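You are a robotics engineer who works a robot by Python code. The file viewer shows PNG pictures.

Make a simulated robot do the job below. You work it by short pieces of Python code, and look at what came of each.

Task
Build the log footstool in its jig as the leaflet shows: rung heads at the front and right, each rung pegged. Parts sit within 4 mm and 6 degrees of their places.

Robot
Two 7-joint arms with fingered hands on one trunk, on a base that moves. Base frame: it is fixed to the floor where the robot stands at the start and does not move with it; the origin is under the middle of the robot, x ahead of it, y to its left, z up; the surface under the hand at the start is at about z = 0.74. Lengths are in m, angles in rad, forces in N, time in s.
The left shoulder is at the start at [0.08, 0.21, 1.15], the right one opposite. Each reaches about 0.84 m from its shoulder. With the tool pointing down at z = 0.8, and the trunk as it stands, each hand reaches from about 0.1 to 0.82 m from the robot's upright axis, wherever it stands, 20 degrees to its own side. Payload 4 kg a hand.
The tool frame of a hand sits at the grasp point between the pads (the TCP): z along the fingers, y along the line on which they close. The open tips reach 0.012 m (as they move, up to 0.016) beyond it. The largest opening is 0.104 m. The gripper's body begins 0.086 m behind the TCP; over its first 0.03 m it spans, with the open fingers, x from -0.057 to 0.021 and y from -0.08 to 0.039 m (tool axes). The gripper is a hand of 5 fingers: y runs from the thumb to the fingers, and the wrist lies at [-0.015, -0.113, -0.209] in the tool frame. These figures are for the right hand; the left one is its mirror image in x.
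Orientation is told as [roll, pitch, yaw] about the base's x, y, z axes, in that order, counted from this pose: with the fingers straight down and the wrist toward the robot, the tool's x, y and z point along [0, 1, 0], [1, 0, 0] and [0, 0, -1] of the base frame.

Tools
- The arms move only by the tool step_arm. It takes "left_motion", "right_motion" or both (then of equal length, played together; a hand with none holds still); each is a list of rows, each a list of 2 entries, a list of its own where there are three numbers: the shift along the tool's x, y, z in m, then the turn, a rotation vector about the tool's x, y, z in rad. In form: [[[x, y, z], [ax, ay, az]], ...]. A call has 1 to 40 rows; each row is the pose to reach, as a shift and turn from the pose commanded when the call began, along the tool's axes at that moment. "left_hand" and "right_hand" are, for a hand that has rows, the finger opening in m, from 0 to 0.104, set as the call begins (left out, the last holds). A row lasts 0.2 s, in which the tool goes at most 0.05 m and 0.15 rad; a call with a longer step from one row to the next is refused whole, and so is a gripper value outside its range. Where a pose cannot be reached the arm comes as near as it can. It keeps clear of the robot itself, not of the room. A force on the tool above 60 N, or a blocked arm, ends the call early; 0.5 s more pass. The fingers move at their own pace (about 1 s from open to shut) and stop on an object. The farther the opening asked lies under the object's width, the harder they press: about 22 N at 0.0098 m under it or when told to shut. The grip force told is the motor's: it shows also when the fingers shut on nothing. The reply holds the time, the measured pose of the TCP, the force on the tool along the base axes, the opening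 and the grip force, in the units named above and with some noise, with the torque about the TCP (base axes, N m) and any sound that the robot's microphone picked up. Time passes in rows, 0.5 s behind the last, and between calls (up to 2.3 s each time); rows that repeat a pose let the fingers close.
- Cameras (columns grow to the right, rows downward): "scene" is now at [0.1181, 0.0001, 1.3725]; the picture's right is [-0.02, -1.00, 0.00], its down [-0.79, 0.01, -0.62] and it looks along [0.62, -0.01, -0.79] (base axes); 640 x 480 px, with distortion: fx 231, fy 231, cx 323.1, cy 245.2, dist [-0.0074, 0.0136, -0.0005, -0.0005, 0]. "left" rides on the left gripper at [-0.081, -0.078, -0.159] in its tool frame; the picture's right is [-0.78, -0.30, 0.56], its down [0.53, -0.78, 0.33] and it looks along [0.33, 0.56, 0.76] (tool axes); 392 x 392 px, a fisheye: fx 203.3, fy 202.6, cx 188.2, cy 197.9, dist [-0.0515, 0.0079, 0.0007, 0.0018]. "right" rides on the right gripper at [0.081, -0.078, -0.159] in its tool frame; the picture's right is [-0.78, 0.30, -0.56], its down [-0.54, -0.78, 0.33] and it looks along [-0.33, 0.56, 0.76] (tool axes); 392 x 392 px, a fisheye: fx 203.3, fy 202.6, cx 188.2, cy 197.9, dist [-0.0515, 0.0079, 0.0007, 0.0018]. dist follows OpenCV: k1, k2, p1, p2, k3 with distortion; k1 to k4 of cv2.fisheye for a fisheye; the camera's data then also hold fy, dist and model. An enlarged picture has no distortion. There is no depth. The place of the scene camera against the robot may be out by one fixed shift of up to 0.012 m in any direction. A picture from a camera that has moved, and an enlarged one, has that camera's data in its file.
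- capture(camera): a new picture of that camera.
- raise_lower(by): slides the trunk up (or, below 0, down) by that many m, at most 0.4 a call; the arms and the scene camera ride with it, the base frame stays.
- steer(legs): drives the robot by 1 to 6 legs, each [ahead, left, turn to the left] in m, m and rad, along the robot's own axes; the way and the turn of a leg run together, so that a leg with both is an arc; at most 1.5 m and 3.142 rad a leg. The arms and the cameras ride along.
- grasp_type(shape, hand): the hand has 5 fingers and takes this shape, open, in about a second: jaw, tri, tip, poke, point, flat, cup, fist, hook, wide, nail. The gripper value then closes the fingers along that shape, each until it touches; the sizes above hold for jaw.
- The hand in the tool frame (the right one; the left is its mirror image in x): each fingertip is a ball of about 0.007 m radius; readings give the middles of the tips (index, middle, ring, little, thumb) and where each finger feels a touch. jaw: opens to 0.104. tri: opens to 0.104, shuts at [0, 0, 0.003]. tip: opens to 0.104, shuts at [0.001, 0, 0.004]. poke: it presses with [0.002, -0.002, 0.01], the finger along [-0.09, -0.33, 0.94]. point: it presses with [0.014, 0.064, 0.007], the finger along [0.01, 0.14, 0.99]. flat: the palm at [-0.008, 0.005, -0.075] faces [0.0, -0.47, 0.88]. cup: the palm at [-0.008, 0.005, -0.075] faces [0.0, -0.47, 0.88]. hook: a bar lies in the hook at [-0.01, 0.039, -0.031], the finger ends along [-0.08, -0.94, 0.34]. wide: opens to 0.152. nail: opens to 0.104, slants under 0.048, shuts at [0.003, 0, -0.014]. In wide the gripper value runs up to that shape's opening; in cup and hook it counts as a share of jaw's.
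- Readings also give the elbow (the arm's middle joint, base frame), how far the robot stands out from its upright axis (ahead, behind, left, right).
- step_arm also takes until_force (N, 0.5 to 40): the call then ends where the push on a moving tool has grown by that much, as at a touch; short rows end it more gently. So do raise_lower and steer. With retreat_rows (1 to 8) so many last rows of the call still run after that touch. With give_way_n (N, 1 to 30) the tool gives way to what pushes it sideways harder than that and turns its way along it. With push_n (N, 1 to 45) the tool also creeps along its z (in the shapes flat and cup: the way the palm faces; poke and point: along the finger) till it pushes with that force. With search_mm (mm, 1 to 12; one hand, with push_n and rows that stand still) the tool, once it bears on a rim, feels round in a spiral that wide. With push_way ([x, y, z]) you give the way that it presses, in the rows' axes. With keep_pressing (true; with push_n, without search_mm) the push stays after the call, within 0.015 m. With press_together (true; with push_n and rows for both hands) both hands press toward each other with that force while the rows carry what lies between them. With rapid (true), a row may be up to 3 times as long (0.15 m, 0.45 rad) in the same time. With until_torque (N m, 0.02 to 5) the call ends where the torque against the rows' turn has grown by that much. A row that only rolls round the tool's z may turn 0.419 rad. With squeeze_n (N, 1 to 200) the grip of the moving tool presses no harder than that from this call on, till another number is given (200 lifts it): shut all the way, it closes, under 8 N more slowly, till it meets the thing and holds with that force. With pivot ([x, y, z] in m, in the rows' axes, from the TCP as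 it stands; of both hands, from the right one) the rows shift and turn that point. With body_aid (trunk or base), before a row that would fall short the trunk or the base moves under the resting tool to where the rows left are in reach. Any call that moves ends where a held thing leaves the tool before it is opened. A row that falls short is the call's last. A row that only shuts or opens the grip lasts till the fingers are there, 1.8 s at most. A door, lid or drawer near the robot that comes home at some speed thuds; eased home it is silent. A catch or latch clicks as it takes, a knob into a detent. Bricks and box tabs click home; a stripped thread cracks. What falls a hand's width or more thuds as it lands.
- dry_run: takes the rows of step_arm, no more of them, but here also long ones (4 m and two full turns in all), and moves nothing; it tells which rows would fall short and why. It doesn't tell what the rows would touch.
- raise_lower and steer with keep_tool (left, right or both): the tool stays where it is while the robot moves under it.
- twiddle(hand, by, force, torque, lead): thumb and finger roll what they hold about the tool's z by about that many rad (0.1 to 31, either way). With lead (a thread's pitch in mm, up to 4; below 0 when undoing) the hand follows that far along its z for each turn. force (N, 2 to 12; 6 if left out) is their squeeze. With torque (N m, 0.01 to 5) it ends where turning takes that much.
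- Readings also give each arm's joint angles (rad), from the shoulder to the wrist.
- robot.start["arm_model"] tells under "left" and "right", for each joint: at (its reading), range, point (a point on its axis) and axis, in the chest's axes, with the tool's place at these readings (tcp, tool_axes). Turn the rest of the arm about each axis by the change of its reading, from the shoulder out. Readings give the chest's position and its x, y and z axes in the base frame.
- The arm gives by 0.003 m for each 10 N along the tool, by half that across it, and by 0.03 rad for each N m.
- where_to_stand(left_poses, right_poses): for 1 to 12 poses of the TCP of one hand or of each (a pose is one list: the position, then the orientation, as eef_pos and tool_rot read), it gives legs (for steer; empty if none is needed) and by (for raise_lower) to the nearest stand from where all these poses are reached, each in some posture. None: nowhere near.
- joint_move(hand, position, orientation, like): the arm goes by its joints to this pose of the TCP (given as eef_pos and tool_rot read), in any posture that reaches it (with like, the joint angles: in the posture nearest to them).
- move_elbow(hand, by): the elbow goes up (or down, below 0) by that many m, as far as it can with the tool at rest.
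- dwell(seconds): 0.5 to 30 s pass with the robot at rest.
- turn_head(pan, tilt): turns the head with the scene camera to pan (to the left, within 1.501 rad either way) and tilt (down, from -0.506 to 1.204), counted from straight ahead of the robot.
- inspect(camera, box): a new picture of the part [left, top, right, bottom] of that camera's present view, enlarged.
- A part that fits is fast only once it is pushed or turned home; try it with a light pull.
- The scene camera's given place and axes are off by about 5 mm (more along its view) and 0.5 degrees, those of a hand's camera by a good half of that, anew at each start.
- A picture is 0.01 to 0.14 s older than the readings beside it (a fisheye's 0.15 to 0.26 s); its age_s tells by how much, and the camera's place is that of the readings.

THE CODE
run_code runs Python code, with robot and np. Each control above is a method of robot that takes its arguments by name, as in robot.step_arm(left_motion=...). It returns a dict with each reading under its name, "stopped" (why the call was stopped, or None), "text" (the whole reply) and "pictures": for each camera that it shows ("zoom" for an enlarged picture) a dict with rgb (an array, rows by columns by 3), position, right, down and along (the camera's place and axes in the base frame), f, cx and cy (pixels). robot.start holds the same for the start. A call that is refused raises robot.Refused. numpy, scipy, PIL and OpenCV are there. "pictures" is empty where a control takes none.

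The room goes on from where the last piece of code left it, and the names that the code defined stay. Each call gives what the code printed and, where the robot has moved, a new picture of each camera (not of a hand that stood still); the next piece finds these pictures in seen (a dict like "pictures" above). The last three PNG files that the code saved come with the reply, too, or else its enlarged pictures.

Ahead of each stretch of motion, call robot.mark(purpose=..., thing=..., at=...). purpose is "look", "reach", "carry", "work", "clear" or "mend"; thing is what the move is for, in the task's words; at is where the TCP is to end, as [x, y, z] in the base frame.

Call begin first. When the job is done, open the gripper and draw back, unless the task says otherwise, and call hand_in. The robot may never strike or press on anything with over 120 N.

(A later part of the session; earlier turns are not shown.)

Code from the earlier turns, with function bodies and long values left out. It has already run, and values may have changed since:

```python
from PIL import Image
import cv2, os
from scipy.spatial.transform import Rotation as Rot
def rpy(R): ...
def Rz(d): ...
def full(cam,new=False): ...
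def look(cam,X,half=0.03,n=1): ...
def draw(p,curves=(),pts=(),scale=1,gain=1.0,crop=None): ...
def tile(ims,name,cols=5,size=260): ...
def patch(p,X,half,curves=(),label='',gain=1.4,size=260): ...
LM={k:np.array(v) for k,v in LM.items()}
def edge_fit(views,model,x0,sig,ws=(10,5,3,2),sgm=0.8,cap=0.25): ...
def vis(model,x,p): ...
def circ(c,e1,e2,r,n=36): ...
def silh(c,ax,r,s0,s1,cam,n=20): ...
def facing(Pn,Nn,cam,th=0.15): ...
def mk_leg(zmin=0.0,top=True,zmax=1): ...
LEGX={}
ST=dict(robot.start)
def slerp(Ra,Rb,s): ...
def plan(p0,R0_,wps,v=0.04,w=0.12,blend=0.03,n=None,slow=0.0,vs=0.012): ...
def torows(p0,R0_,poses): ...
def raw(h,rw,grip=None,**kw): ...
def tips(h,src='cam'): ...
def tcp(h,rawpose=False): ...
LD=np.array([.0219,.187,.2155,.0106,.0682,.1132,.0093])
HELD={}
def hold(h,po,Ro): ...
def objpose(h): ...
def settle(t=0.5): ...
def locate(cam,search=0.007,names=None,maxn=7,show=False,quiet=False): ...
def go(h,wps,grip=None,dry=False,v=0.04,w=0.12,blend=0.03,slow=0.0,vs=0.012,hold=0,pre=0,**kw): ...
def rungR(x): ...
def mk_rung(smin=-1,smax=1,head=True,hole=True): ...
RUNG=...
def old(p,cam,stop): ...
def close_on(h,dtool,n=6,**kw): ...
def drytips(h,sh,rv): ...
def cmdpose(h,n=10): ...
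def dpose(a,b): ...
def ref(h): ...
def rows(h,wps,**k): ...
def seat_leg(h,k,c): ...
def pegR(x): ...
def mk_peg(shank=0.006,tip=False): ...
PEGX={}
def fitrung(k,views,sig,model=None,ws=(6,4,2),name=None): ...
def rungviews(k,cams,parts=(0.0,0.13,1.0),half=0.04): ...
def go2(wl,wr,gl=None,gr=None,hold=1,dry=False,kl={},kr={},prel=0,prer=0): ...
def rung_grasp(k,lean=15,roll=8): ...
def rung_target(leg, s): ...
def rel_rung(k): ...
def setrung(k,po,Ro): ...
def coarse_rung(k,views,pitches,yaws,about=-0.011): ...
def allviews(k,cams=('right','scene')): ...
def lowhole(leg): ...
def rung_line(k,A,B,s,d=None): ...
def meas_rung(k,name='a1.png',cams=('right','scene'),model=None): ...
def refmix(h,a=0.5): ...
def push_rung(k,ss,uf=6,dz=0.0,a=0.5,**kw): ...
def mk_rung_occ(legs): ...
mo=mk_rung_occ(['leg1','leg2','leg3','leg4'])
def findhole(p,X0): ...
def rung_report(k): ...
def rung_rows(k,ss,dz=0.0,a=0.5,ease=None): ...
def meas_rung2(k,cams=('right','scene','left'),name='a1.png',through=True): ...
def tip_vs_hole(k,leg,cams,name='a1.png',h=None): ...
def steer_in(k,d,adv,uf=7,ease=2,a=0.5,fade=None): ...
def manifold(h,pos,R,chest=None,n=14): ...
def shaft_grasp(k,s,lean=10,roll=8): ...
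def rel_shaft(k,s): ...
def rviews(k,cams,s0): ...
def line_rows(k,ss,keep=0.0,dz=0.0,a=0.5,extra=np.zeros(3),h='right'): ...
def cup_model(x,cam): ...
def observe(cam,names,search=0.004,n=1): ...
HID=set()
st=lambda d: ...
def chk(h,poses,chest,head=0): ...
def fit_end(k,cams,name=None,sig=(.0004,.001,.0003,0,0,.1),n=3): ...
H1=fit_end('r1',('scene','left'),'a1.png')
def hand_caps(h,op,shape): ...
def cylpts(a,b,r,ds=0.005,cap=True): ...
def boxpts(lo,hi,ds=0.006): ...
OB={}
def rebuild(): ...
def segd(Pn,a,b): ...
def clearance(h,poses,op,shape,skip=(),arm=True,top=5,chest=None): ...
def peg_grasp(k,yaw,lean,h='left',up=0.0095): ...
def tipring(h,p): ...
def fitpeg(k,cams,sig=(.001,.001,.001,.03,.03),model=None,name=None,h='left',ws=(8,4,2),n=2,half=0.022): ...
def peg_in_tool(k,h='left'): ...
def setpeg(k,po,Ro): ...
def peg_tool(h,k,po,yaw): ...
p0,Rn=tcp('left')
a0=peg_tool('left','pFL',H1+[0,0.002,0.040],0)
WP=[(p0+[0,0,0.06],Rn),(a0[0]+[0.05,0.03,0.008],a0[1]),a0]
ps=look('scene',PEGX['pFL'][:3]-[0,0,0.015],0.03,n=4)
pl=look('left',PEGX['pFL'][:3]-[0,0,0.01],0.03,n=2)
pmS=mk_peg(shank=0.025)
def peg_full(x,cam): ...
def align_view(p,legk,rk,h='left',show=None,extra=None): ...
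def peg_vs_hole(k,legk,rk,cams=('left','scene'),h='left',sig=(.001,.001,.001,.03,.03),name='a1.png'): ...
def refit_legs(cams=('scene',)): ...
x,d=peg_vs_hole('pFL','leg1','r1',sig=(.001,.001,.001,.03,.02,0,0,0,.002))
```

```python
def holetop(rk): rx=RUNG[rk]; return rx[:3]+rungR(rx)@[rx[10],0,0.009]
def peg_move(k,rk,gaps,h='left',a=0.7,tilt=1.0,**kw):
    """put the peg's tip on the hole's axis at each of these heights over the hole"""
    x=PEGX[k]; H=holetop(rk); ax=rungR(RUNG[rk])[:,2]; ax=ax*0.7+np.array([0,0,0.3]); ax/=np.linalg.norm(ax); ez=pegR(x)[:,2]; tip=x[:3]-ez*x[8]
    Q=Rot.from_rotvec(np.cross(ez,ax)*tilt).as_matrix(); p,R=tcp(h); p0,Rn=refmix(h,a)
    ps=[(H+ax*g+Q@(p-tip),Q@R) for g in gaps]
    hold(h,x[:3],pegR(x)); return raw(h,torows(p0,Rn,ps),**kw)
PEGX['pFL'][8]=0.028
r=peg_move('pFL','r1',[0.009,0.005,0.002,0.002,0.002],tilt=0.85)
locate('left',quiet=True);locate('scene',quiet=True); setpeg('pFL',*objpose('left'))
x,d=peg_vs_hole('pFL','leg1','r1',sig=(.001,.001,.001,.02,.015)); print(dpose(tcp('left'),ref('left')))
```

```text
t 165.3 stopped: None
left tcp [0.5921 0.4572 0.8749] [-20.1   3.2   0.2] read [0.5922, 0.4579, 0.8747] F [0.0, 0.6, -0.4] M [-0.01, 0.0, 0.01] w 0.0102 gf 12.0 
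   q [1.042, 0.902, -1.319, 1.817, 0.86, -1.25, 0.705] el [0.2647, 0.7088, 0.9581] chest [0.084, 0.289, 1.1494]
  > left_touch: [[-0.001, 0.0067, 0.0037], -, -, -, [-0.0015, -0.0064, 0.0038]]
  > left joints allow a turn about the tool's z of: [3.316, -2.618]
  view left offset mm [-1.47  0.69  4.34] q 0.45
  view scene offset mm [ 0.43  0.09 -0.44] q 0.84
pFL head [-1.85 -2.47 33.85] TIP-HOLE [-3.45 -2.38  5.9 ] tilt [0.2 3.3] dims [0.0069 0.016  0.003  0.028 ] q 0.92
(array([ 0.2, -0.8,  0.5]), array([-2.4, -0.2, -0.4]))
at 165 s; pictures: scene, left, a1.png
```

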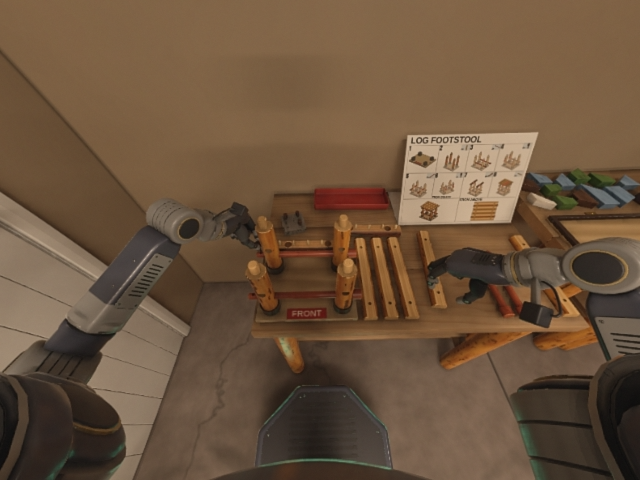

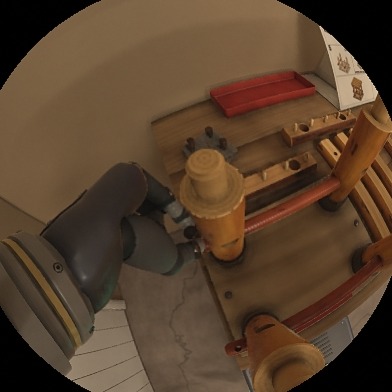

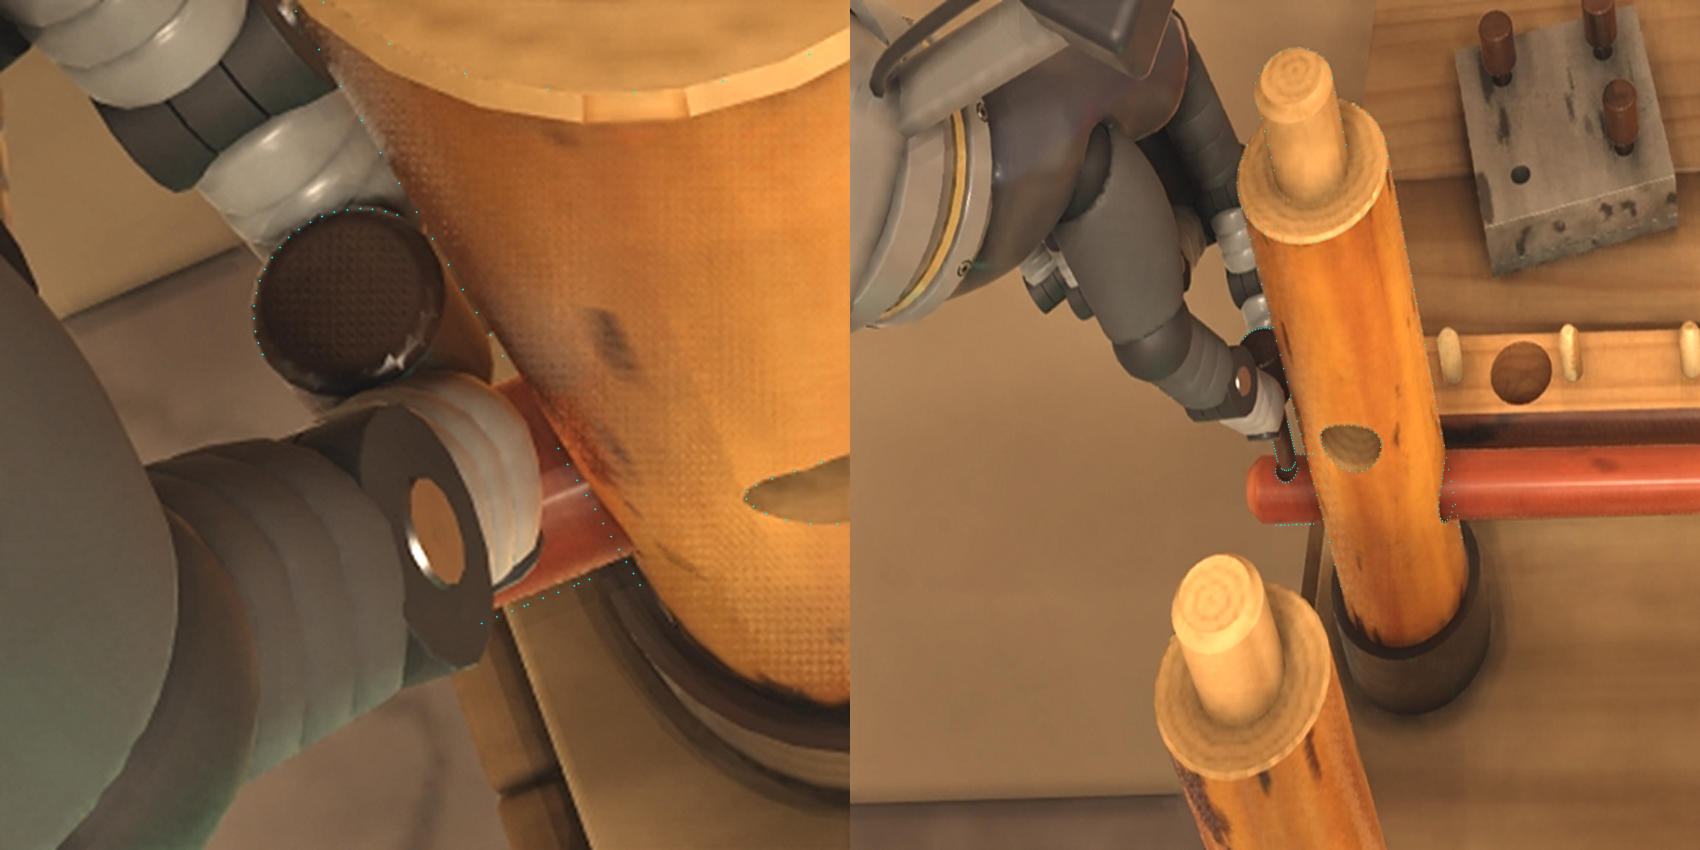

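```python
H=holetop('r1'); po,Ro=objpose('left'); print('by hand',((po-H)*1000).round(1))
setpeg('pFL',np.r_[po[:2],H[2]+0.0307],Ro); print(np.degrees(PEGX['pFL'][3:5]))
x,d=peg_vs_hole('pFL','leg1','r1',cams=('scene',),sig=(.001,.001,.0002,.008,.005),name=None)
p=look('scene',H+[0,0,0.006],0.02,n=6)
tile([patch(p,H+[0,0,0.008],0.02,[],gain=1.9,size=800),patch(p,H+[0,0,0.008],0.02,[vis(peg_full,x,p),vis(mo,RUNG['r1'],p)],gain=1.9,size=800)],'a1.png',2,800)
```

```text
by hand [ 0.1 -0.7 30.3]
[-0.317  -0.1142]
  view scene offset mm [ 0.42  0.08 -0.44] q 0.84
pFL head [ 0.64 -1.32 30.71] TIP-HOLE [-1.21 -1.46  2.77] tilt [-0.3  3.8] dims [0.0069 0.016  0.003  0.028 ] q 0.93
at 165 s; pictures: a1.png
```

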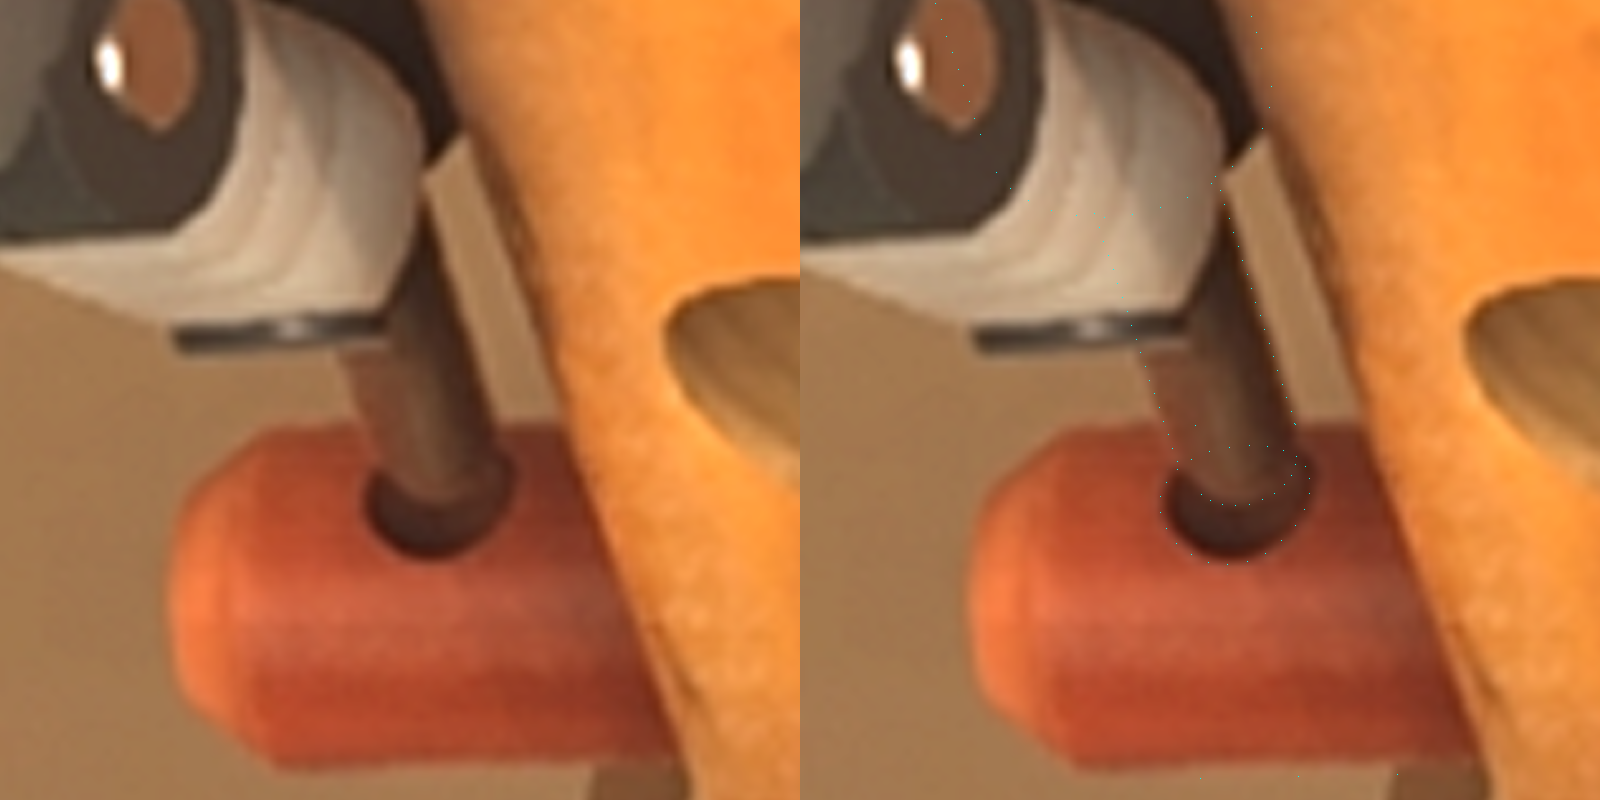

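```python
PEGX['pFL'][:5]=np.r_[H+[-0.0004,-0.0011,0.0305],0,0]
robot.mark(purpose='work',thing='peg',at=(tcp('left')[0]-[0,0,0.03]).tolist())
r=peg_move('pFL','r1',[0.002,0.001,-0.0005,-0.002,-0.004,-0.007,-0.011,-0.015,-0.019,-0.022,-0.025,-0.027,-0.029,-0.031],a=0.5,tilt=0,until_force=4)
def peg_state(k,rk,h='left'):
    locate(h,quiet=True);locate('scene',quiet=True); H=holetop(rk); po,Ro=objpose(h); print('by hand',((po-H)*1000).round(1)); setpeg(k,po,Ro)
    ims=[]
    for c_ in (h,'scene'):
        p=look(c_,H+[0,0,0.006],0.025,n=3); ims.append(patch(p,H+[0,0,0.004],0.028,[vis(peg_full,PEGX[k],p)],gain=1.8,size=700))
    tile(ims,'a1.png',2,700)
peg_state('pFL','r1')
```

```text
t 167.4 stopped: stopped in row 8 (left hand): the force on the tool changed by as much as was asked; the commanded pose now lies on the row's line, as far along as the tool got
left tcp [0.5927 0.4593 0.8671] [-20.    3.2   0.1] read [0.5929, 0.4597, 0.8666] F [0.4, -0.3, -0.2] M [0.0, 0.01, -0.01] w 0.0087 gf 12.4 
   q [1.051, 0.883, -1.332, 1.806, 0.846, -1.234, 0.688] el [0.259, 0.7091, 0.9554] chest [0.084, 0.2891, 1.1493]
  > left_touch: [[-0.001, 0.0073, 0.0039], -, -, -, [0.0002, -0.0078, 0.003]]
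  > left joints allow a turn about the tool's z of: [3.142, -2.618]
  > stopped in row 8 (left hand): the force on the tool changed by as much as was asked; the commanded pose now lies on the row's line, as far along as the tool got
by hand [-0.2  0.3 23.4]
at 167 s; pictures: scene, left, a1.png
```

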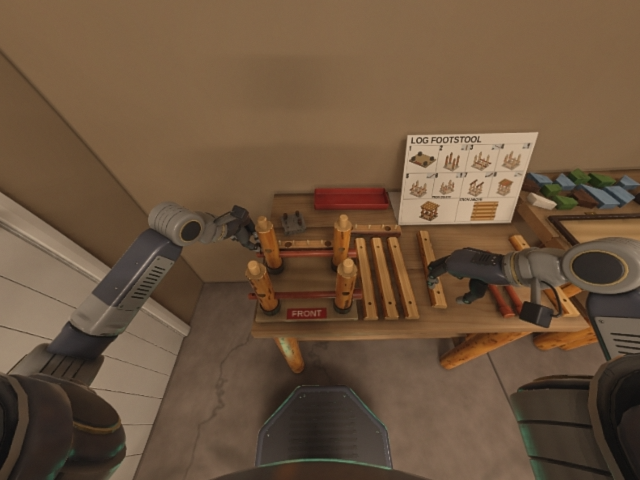

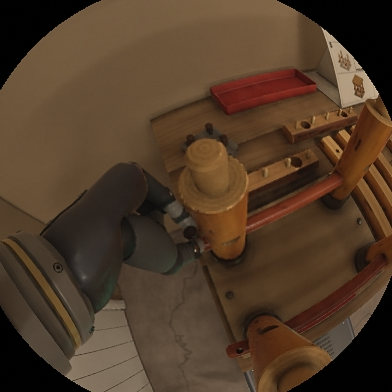

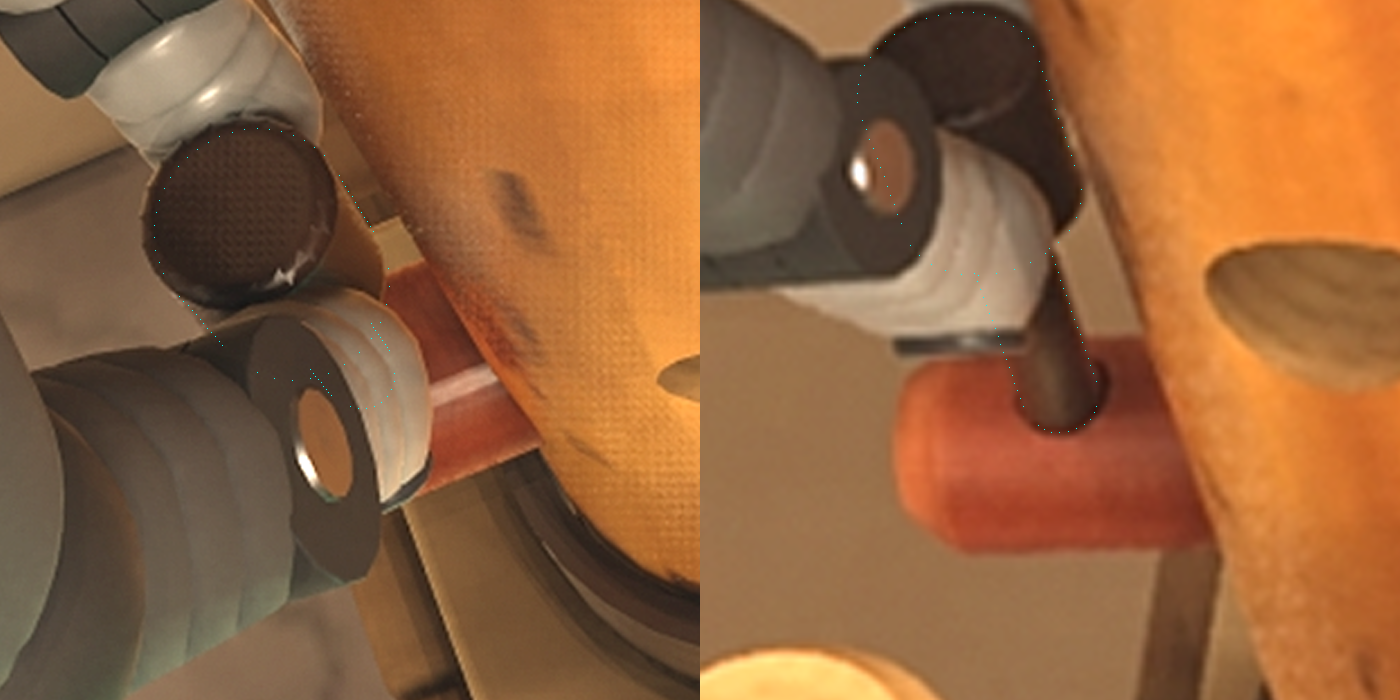

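```python
R=tcp('left')[1]; st=lambda d:[list(map(float,R.T@np.array(d))),[0,0,0]]
r=raw('left',[st([0,0,-z]) for z in (0.002,0.004,0.0065,0.009,0.012,0.015,0.018,0.020,0.022,0.024,0.0255,0.027,0.028)],until_force=10,squeeze_n=18)
peg_state('pFL','r1')
```

```text
t 170.1 stopped: None
left tcp [0.594  0.4589 0.8437] [-20.1   2.9   0.1] read [0.5947, 0.4595, 0.8423] F [0.4, 0.7, 7.0] M [0.01, -0.03, -0.02] w 0.0081 gf 18.1 
   q [1.075, 0.824, -1.374, 1.775, 0.803, -1.178, 0.649] el [0.2508, 0.6975, 0.9441] chest [0.0828, 0.2903, 1.1503]
  > left_touch: [[-0.0014, 0.0068, 0.0042], -, -, -, [-0.0015, -0.0072, 0.0033]]
  > left joints allow a turn about the tool's z of: [3.142, -2.618]
by hand [ 0.7  0.4 -2.3]
at 170 s; pictures: scene, left, a1.png
```

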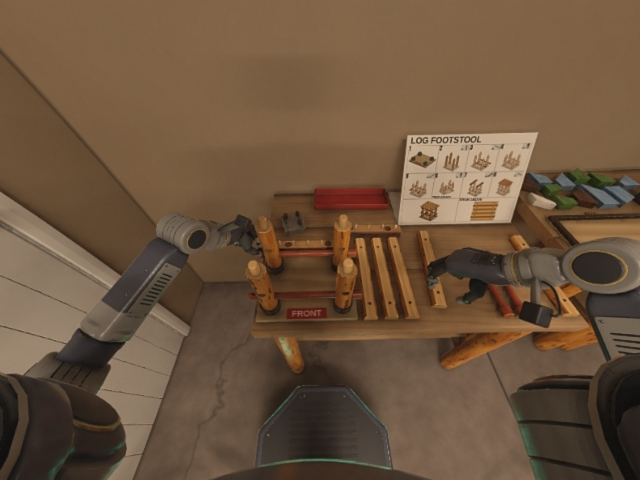

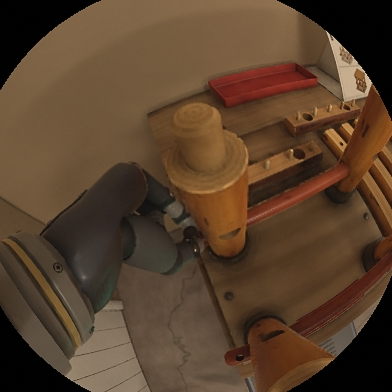

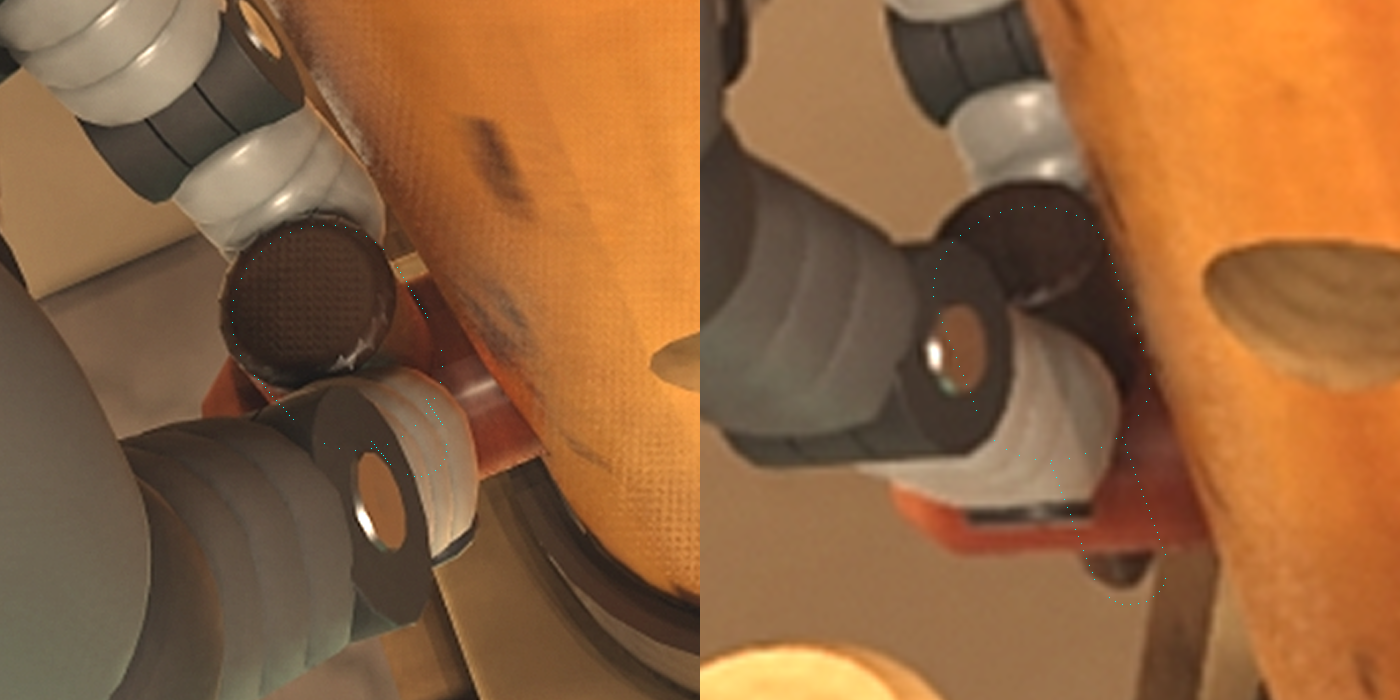

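```python
def peg_depth(k,rk,cam='scene',name=None):
    H=holetop(rk); PEGX[k][:5]=np.r_[H+[0,0,0.0005],0,0]; p=look(cam,H+[0,0,0.002],0.022,n=4)
    def mm(x,cam_):
        b=x[:3];ex,ey,ez=pegR(x).T; v=cam_-b; v[2]=0; v/=np.linalg.norm(v)
        a=circ(b+0.0154*ez,ex,ey,x[5],48); t=circ(b-(x[8]-0.0012)*ez,ex,ey,x[7]-0.0004,24)
        return np.vstack([a[0],t[0]]),np.vstack([a[1],t[1]]),np.r_[(a[2]@v<-0.5)*1.0,(t[2]@v>0.4)*1.0]
    x,q=edge_fit([p],mm,PEGX[k],[.0002,.0002,.003,0,0,0,0,0,0],ws=(5,3,2)); PEGX[k]=x; print(k,'head over the rung mm',round((x[2]-H[2])*1000,1),q)
    if name: tile([patch(p,H,0.028,[vis(mm,x,p)],gain=1.8,size=600)],name,1,600)
peg_depth('pFL','r1')
r=raw('left',[st([0,0,z]) for z in (0.002,0.004,0.0055,0.0055,0.0055)],until_force=12)
locate('scene',quiet=True); peg_depth('pFL','r1',name='a1.png')
```

```text
pFL head over the rung mm 1.8 0.92
t 171.3 stopped: None
left tcp [0.592  0.4602 0.8445] [-20.    3.3   0.2] read [0.5941, 0.4608, 0.845] F [0.2, 0.1, -0.2] M [0.03, 0.0, -0.02] w 0.0081 gf 17.4 
   q [1.07, 0.831, -1.365, 1.778, 0.81, -1.19, 0.651] el [0.251, 0.7009, 0.9409] chest [0.0837, 0.2901, 1.1492]
  > left_touch: [[-0.0004, 0.0066, 0.0043], -, -, -, [-0.0007, -0.0073, 0.0033]]
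  > left joints allow a turn about the tool's z of: [3.142, -2.618]
pFL head over the rung mm 3.5 0.83
at 171 s; pictures: scene, a1.png
```

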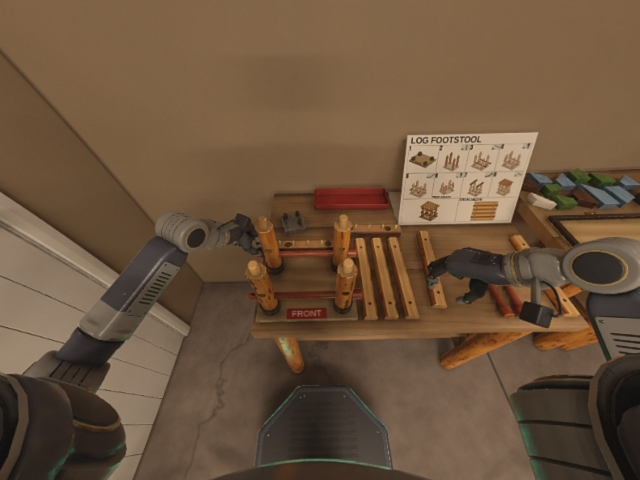

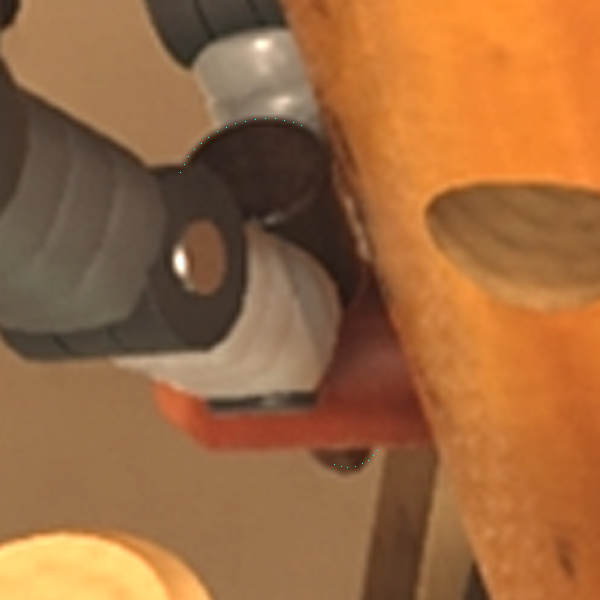

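```python
R=tcp('left')[1]
r=raw('left',[st([0,0,-z]) for z in (0.002,0.004,0.006,0.008,0.0095,0.0105,0.0105,0.0105)],until_force=22,squeeze_n=200)
locate('scene',quiet=True); peg_depth('pFL','r1',name='a1.png')
```

```text
t 173.1 stopped: None
left tcp [0.5934 0.4593 0.8415] [-20.5   2.6   0.3] read [0.5935, 0.4598, 0.8424] F [-0.1, 1.0, 14.3] M [-0.02, -0.02, -0.02] w 0.0082 gf 21.3 
   q [1.08, 0.813, -1.374, 1.773, 0.796, -1.171, 0.642] el [0.2478, 0.7003, 0.9406] chest [0.0814, 0.2887, 1.15]
  > left_touch: [[-0.0018, 0.0068, 0.0036], -, -, -, [-0.0016, -0.0074, 0.0031]]
  > left joints allow a turn about the tool's z of: [3.142, -2.618]
pFL head over the rung mm 1.0 0.92
at 174 s; pictures: scene, left, a1.png
```

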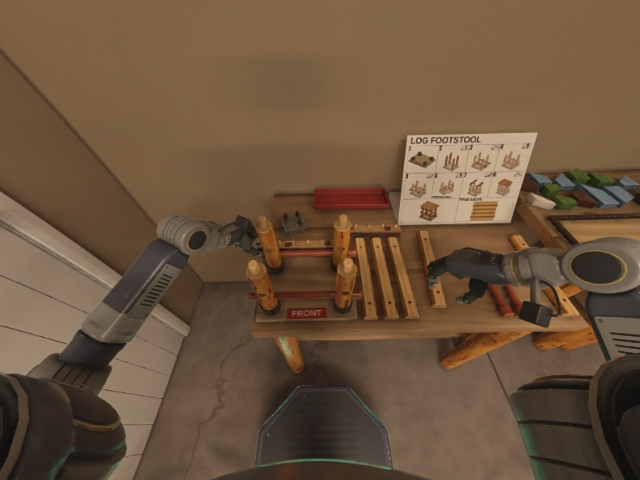

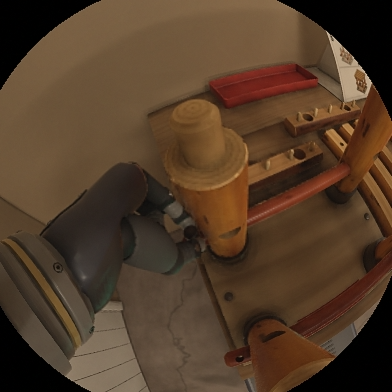

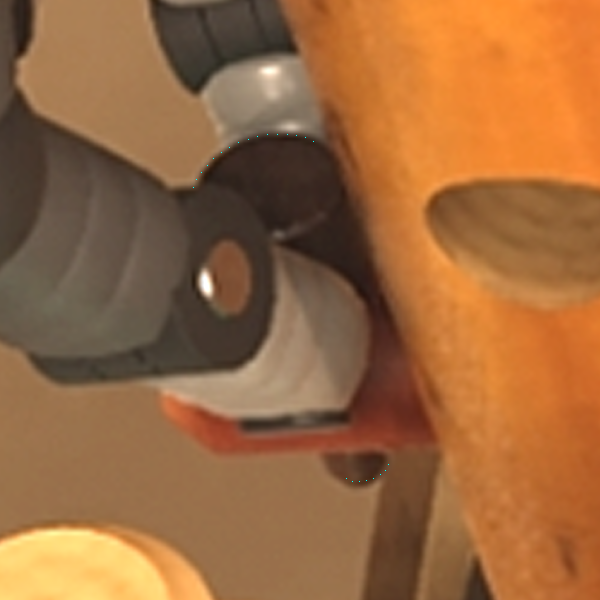

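```python
import inspect as _insp
np.set_printoptions(precision=4,suppress=True,linewidth=160)
print('LD',LD); print('LEGX',LEGX); print('RUNG',RUNG); print('PEGX',PEGX); print('HID',HID); print('HELD',HELD)
for k,v in LM.items(): print(k,v)
```

```text
LD [0.0219 0.187  0.2155 0.0106 0.0682 0.1132 0.0093]
LEGX {'leg4': array([ 0.4587,  0.2258,  0.7576, -0.0005, -0.0001,  0.0006,  0.0219,  0.187 ,  0.2155,  0.0106,  0.0682,  0.1132,  0.0093]), 'leg3': array([ 0.5907,  0.2259,  0.7576, -0.0001, -0.0007, -0.0128,  0.0219,  0.187 ,  0.2155,  0.0106,  0.0682,  0.1132,  0.0093]), 'leg2': array([ 0.4591,  0.425 ,  0.7576,  0.0008, -0.001 , -0.0075,  0.0219,  0.187 ,  0.2155,  0.0106,  0.0682,  0.1132,  0.0093]), 'leg1': array([ 0.5903,  0.4254,  0.7576,  0.0006, -0.0002, -0.018 ,  0.0219,  0.187 ,  0.2155,  0.0106,  0.0682,  0.1132,  0.0093])}
RUNG {'r1': array([0.5905, 0.2034, 0.8254, 1.5725, 0.    , 0.0051, 0.2632, 0.009 , 0.014 , 0.022 , 0.2534, 0.0037]), 'r2': array([ 0.4582,  0.2042,  0.8252,  1.5673,  0.    , -0.0198,  0.2632,  0.009 ,  0.014 ,  0.022 ,  0.2534,  0.0036]), 'r3': array([ 0.4401, -0.2261,  0.7552,  0.    ,  0.025 ,  0.    ,  0.1948,  0.009 ,  0.014 ,  0.022 ,  0.185 ,  0.0036]), 'r4': array([ 0.4392, -0.27  ,  0.7552,  0.    ,  0.025 ,  0.    ,  0.1948,  0.009 ,  0.014 ,  0.022 ,  0.185 ,  0.0036])}
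PEGX {'pFL': array([0.5902, 0.4563, 0.8354, 0.    , 0.    , 0.0069, 0.016 , 0.003 , 0.028 ]), 'pBL': array([ 0.7955,  0.409 ,  0.7733,  0.0157, -0.0158,  0.0069,  0.016 ,  0.0032,  0.027 ]), 'pFR': array([ 0.7658,  0.3565,  0.7712,  0.0581, -0.0089,  0.0069,  0.016 ,  0.0032,  0.027 ]), 'pBR': array([ 0.8065,  0.3664,  0.7735,  0.0024, -0.0093,  0.0069,  0.016 ,  0.0032,  0.027 ])}
HID set()
HELD {'right': (array([ 0.0124, -0.0016,  0.0051]), array([[ 0.9738,  0.0786,  0.2135],
       [-0.0003, -0.9379,  0.3469],
       [ 0.2275, -0.3378, -0.9133]])), 'left': (array([ 0.0015, -0.0016,  0.009 ]), array([[-0.0197,  0.9365, -0.3501],
       [ 0.9985,  0.0006, -0.0547],
       [-0.0511, -0.3506, -0.9351]]))}
s1f [0.4598 0.1485 0.761 ]
s1b [0.6596 0.1484 0.761 ]
s4f [ 0.4891 -0.0552  0.761 ]
s4b [ 0.6877 -0.0776  0.7611]
s5f [ 0.4573 -0.3982  0.761 ]
s5b [ 0.6572 -0.3984  0.761 ]
b1L [0.6696 0.3911 0.7711]
b1R [0.6696 0.2593 0.7711]
cBL [0.5908 0.4252 0.784 ]
cBR [0.5908 0.2254 0.784 ]
cFL [0.4589 0.4253 0.784 ]
cFR [0.4589 0.2255 0.784 ]
s2f [0.4598 0.0916 0.761 ]
s2b [0.6596 0.0914 0.761 ]
s3f [0.4598 0.0346 0.7611]
s3b [0.6596 0.0345 0.7611]
b2L [0.7382 0.179  0.7711]
b2R [0.733  0.0472 0.771 ]
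at 174 s; pictures: none, as the robot has not moved
```

```python
print(ST['text'])
p=full('scene',True); Image.fromarray(cv2.resize(p['rgb'],None,fx=2,fy=2,interpolation=cv2.INTER_CUBIC)).save('a1.png')
p=full('left',True); Image.fromarray(cv2.resize(p['rgb'],None,fx=2,fy=2,interpolation=cv2.INTER_CUBIC)).save('a2.png')
p=full('right',True); Image.fromarray(cv2.resize(p['rgb'],None,fx=2,fy=2,interpolation=cv2.INTER_CUBIC)).save('a3.png')
```

```text
time_s: 173.1
left_eef_pos: [0.5935, 0.4598, 0.8424]
left_tool_rot: [-0.351, 0.045, 0.003]
left_wrist_force: [-0.1, 1.0, 14.3]
left_mean force: [0.23, 1.56, 14.64]
left_moment: [-0.02, -0.02, -0.02]
left_gripper_width: 0.0082
left_grasp_force: 21.3
left_shape: tip
left_fingertips: [[-0.0012, 0.0104, 0.0038], [0.0084, -0.0023, -0.0586], [0.0248, -0.0041, -0.0645], [0.036, -0.0051, -0.0704], [-0.0022, -0.0121, 0.0029]]
left_touch: [[-0.0018, 0.0068, 0.0036], -, -, -, [-0.0016, -0.0074, 0.0031]]
left_joint angles: [1.08, 0.813, -1.374, 1.773, 0.796, -1.171, 0.642]
left_elbow: [0.2478, 0.7003, 0.9406]
right_eef_pos: [0.4197, 0.0073, 0.909]
right_tool_rot: [0.001, -0.001, 0.783]
right_wrist_force: [0.0, 0.3, -0.3]
right_mean force: [-0.29, -0.26, 0.0]
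right_moment: [0.03, 0.01, -0.01]
right_gripper_width: 0.044
right_grasp_force: 0.0
right_shape: tri
right_fingertips: [[0.0078, 0.0287, 0.0048], [-0.0078, 0.03, 0.0035], [-0.0257, -0.0071, -0.0554], [-0.0366, -0.0087, -0.0619], [0.0, -0.0301, 0.0017]]
right_joint angles: [-1.395, -0.93, 1.801, 2.149, 1.438, -1.513, -0.508]
right_elbow: [0.0983, -0.1525, 0.9683]
left joints allow a turn about the tool's z of: [3.142, -2.618]
trunk travel left (down, up): [-0.525, 0.315]
robot x, y, heading: [0.0826, 0.2877, -0.004]
stands out: [0.558, 0.27, 0.485, 0.512]
chest position: [0.0814, 0.2887, 1.15]
chest axes: [[1.0, -0.0036, -0.0003], [0.0036, 1.0, 0.0006], [0.0003, -0.0006, 1.0]]
head pan, tilt: [-0.019, 0.901]
at 174 s; pictures: a1.png, a2.png, a3.png
```

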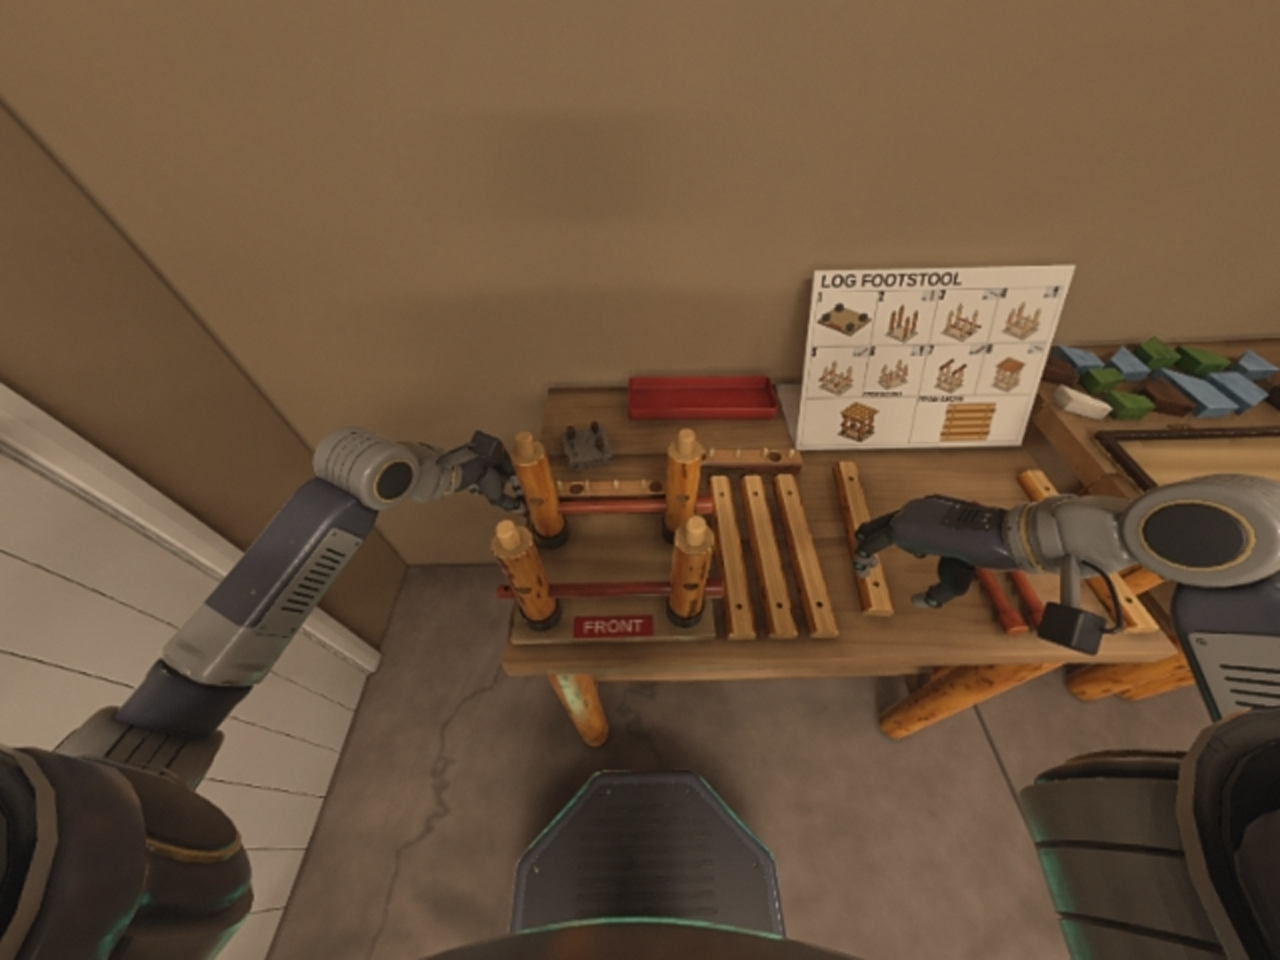

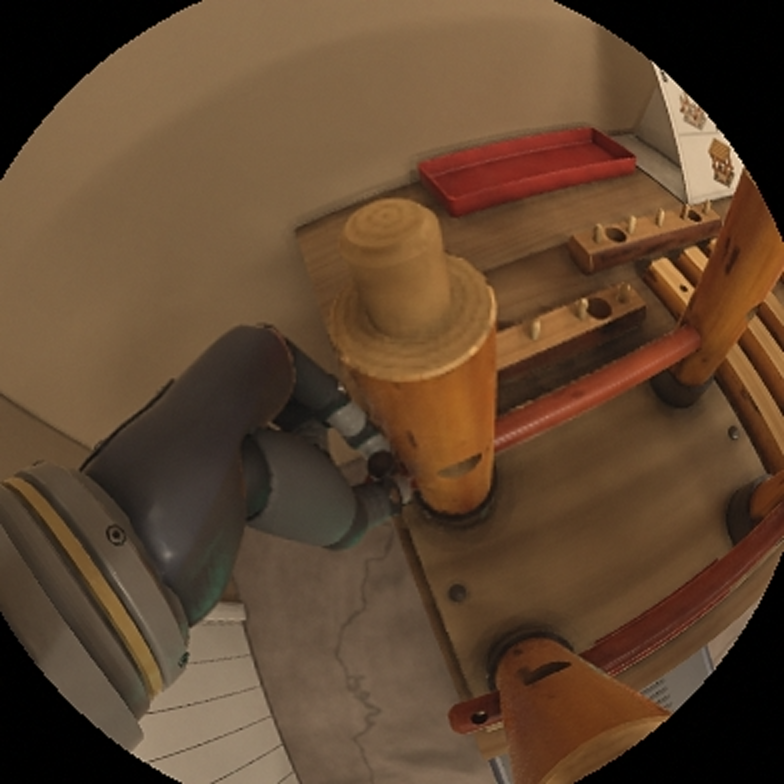

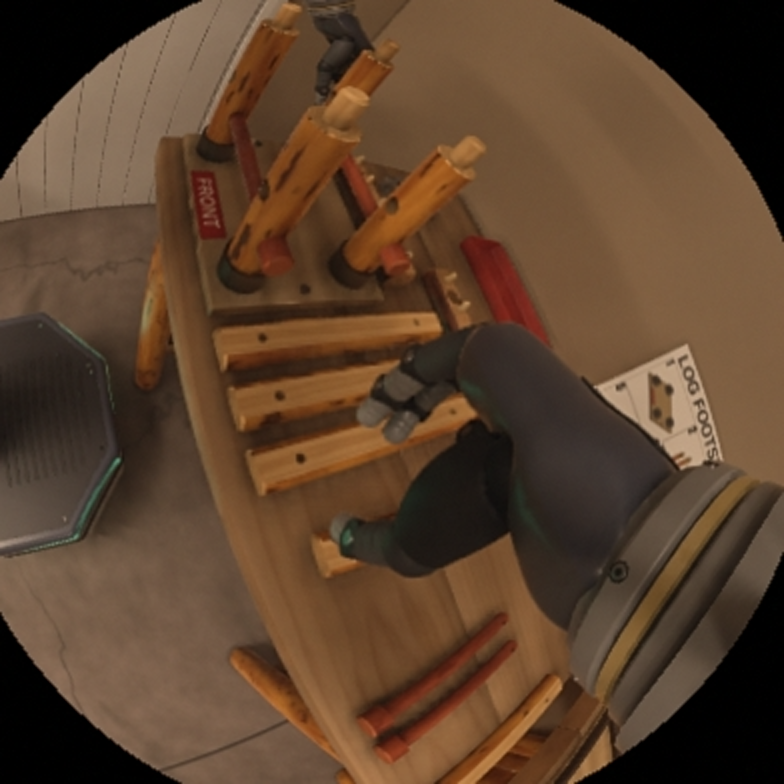

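```python
locate('left');locate('scene')
p0,R0c=ref('left'); print(p0,np.degrees(rpy(R0c)),tcp('left')[0])
print(list(OB))
rebuild()
k='pBL'; pg,Rg=peg_grasp(k,-25,20); print(pg)
pc,Rc=tcp('left')
wps=[(pc+[0,0.012,0.012],Rc),(pc+[0.004,0.045,0.04],Rc),(np.array([0.72,0.485,0.875]),slerp(Rc,Rg,0.5)),(pg-Rg[:,2]*0.05,Rg),(pg-Rg[:,2]*0.022,Rg)]
ps=plan(p0,R0c,wps); clearance('left',ps[2:],0.028,'tip',skip=('pFL',)); clearance('left',[(pg,Rg)],0.028,'tip',skip=(k,))
go('left',wps,dry=True)
```

```text
located left ['cFL', 'cBL', 's1b', 'b2L'] [-0.1  0.4 -1.3] [-3.  -1.1 -3.4] err [0.1  0.11 0.05 0.02]
    tcp [0.5936 0.4588 0.8401] minus given [ 0.2 -0.3 -1.3] minus read [ 0.1 -1.  -2.3] rot-read [-8.8 -1.  -1.5]
  located scene ['cFR', 'cFL', 's1f', 's2f', 's3f', 'cBL', 's4f'] [-0.2  0.1 -0.4] [-0.6 -0.7  0.2] err [0.06 0.07 0.11 0.07 0.04 0.06 0.03]
[0.5926 0.4589 0.8311] [-20.4519   3.1705   0.0148] [0.5936 0.4588 0.8401]
['leg4', 'leg3', 'leg2', 'leg1', 'r1', 'r2', 'r3', 'r4', 'pFL', 'pBL', 'pFR', 'pBR', 'bear1', 'bear2', 'block', 'tray', 'table', 'wall']
[0.7966 0.4097 0.7859]
clear: [('pBL', 13, 'thumbtip', 8), ('block', 30, 'tip0', 8), ('pBR', 30, 'tip0', 8), ('leg1', 46, 'thumbtip', 0), ('r1', 47, 'thumbtip', 0)] of 9 ('q', array([ 0.13,  1.27, -0.93,  0.14,  1.58, -0.96, -0.62]), 'el', array([0.44, 0.55, 1.05]))
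clear: [('block', 9, 'tip0', 0), ('pBR', 20, 'tip0', 0), ('table', 34, 'tip0', 0), ('pFR', 47, 'thumbtip', 0), ('leg1', 56, 'forearm', 0)] of 1 ('q', array([ 0.1 ,  1.25, -0.96,  0.08,  1.64, -0.93, -0.68]), 'el', array([0.44, 0.54, 1.05]))
11 rows; every row is in reach
at 174 s; pictures: scene, 2591_zoom.png, 2592_zoom.png, 2594_zoom.png
```

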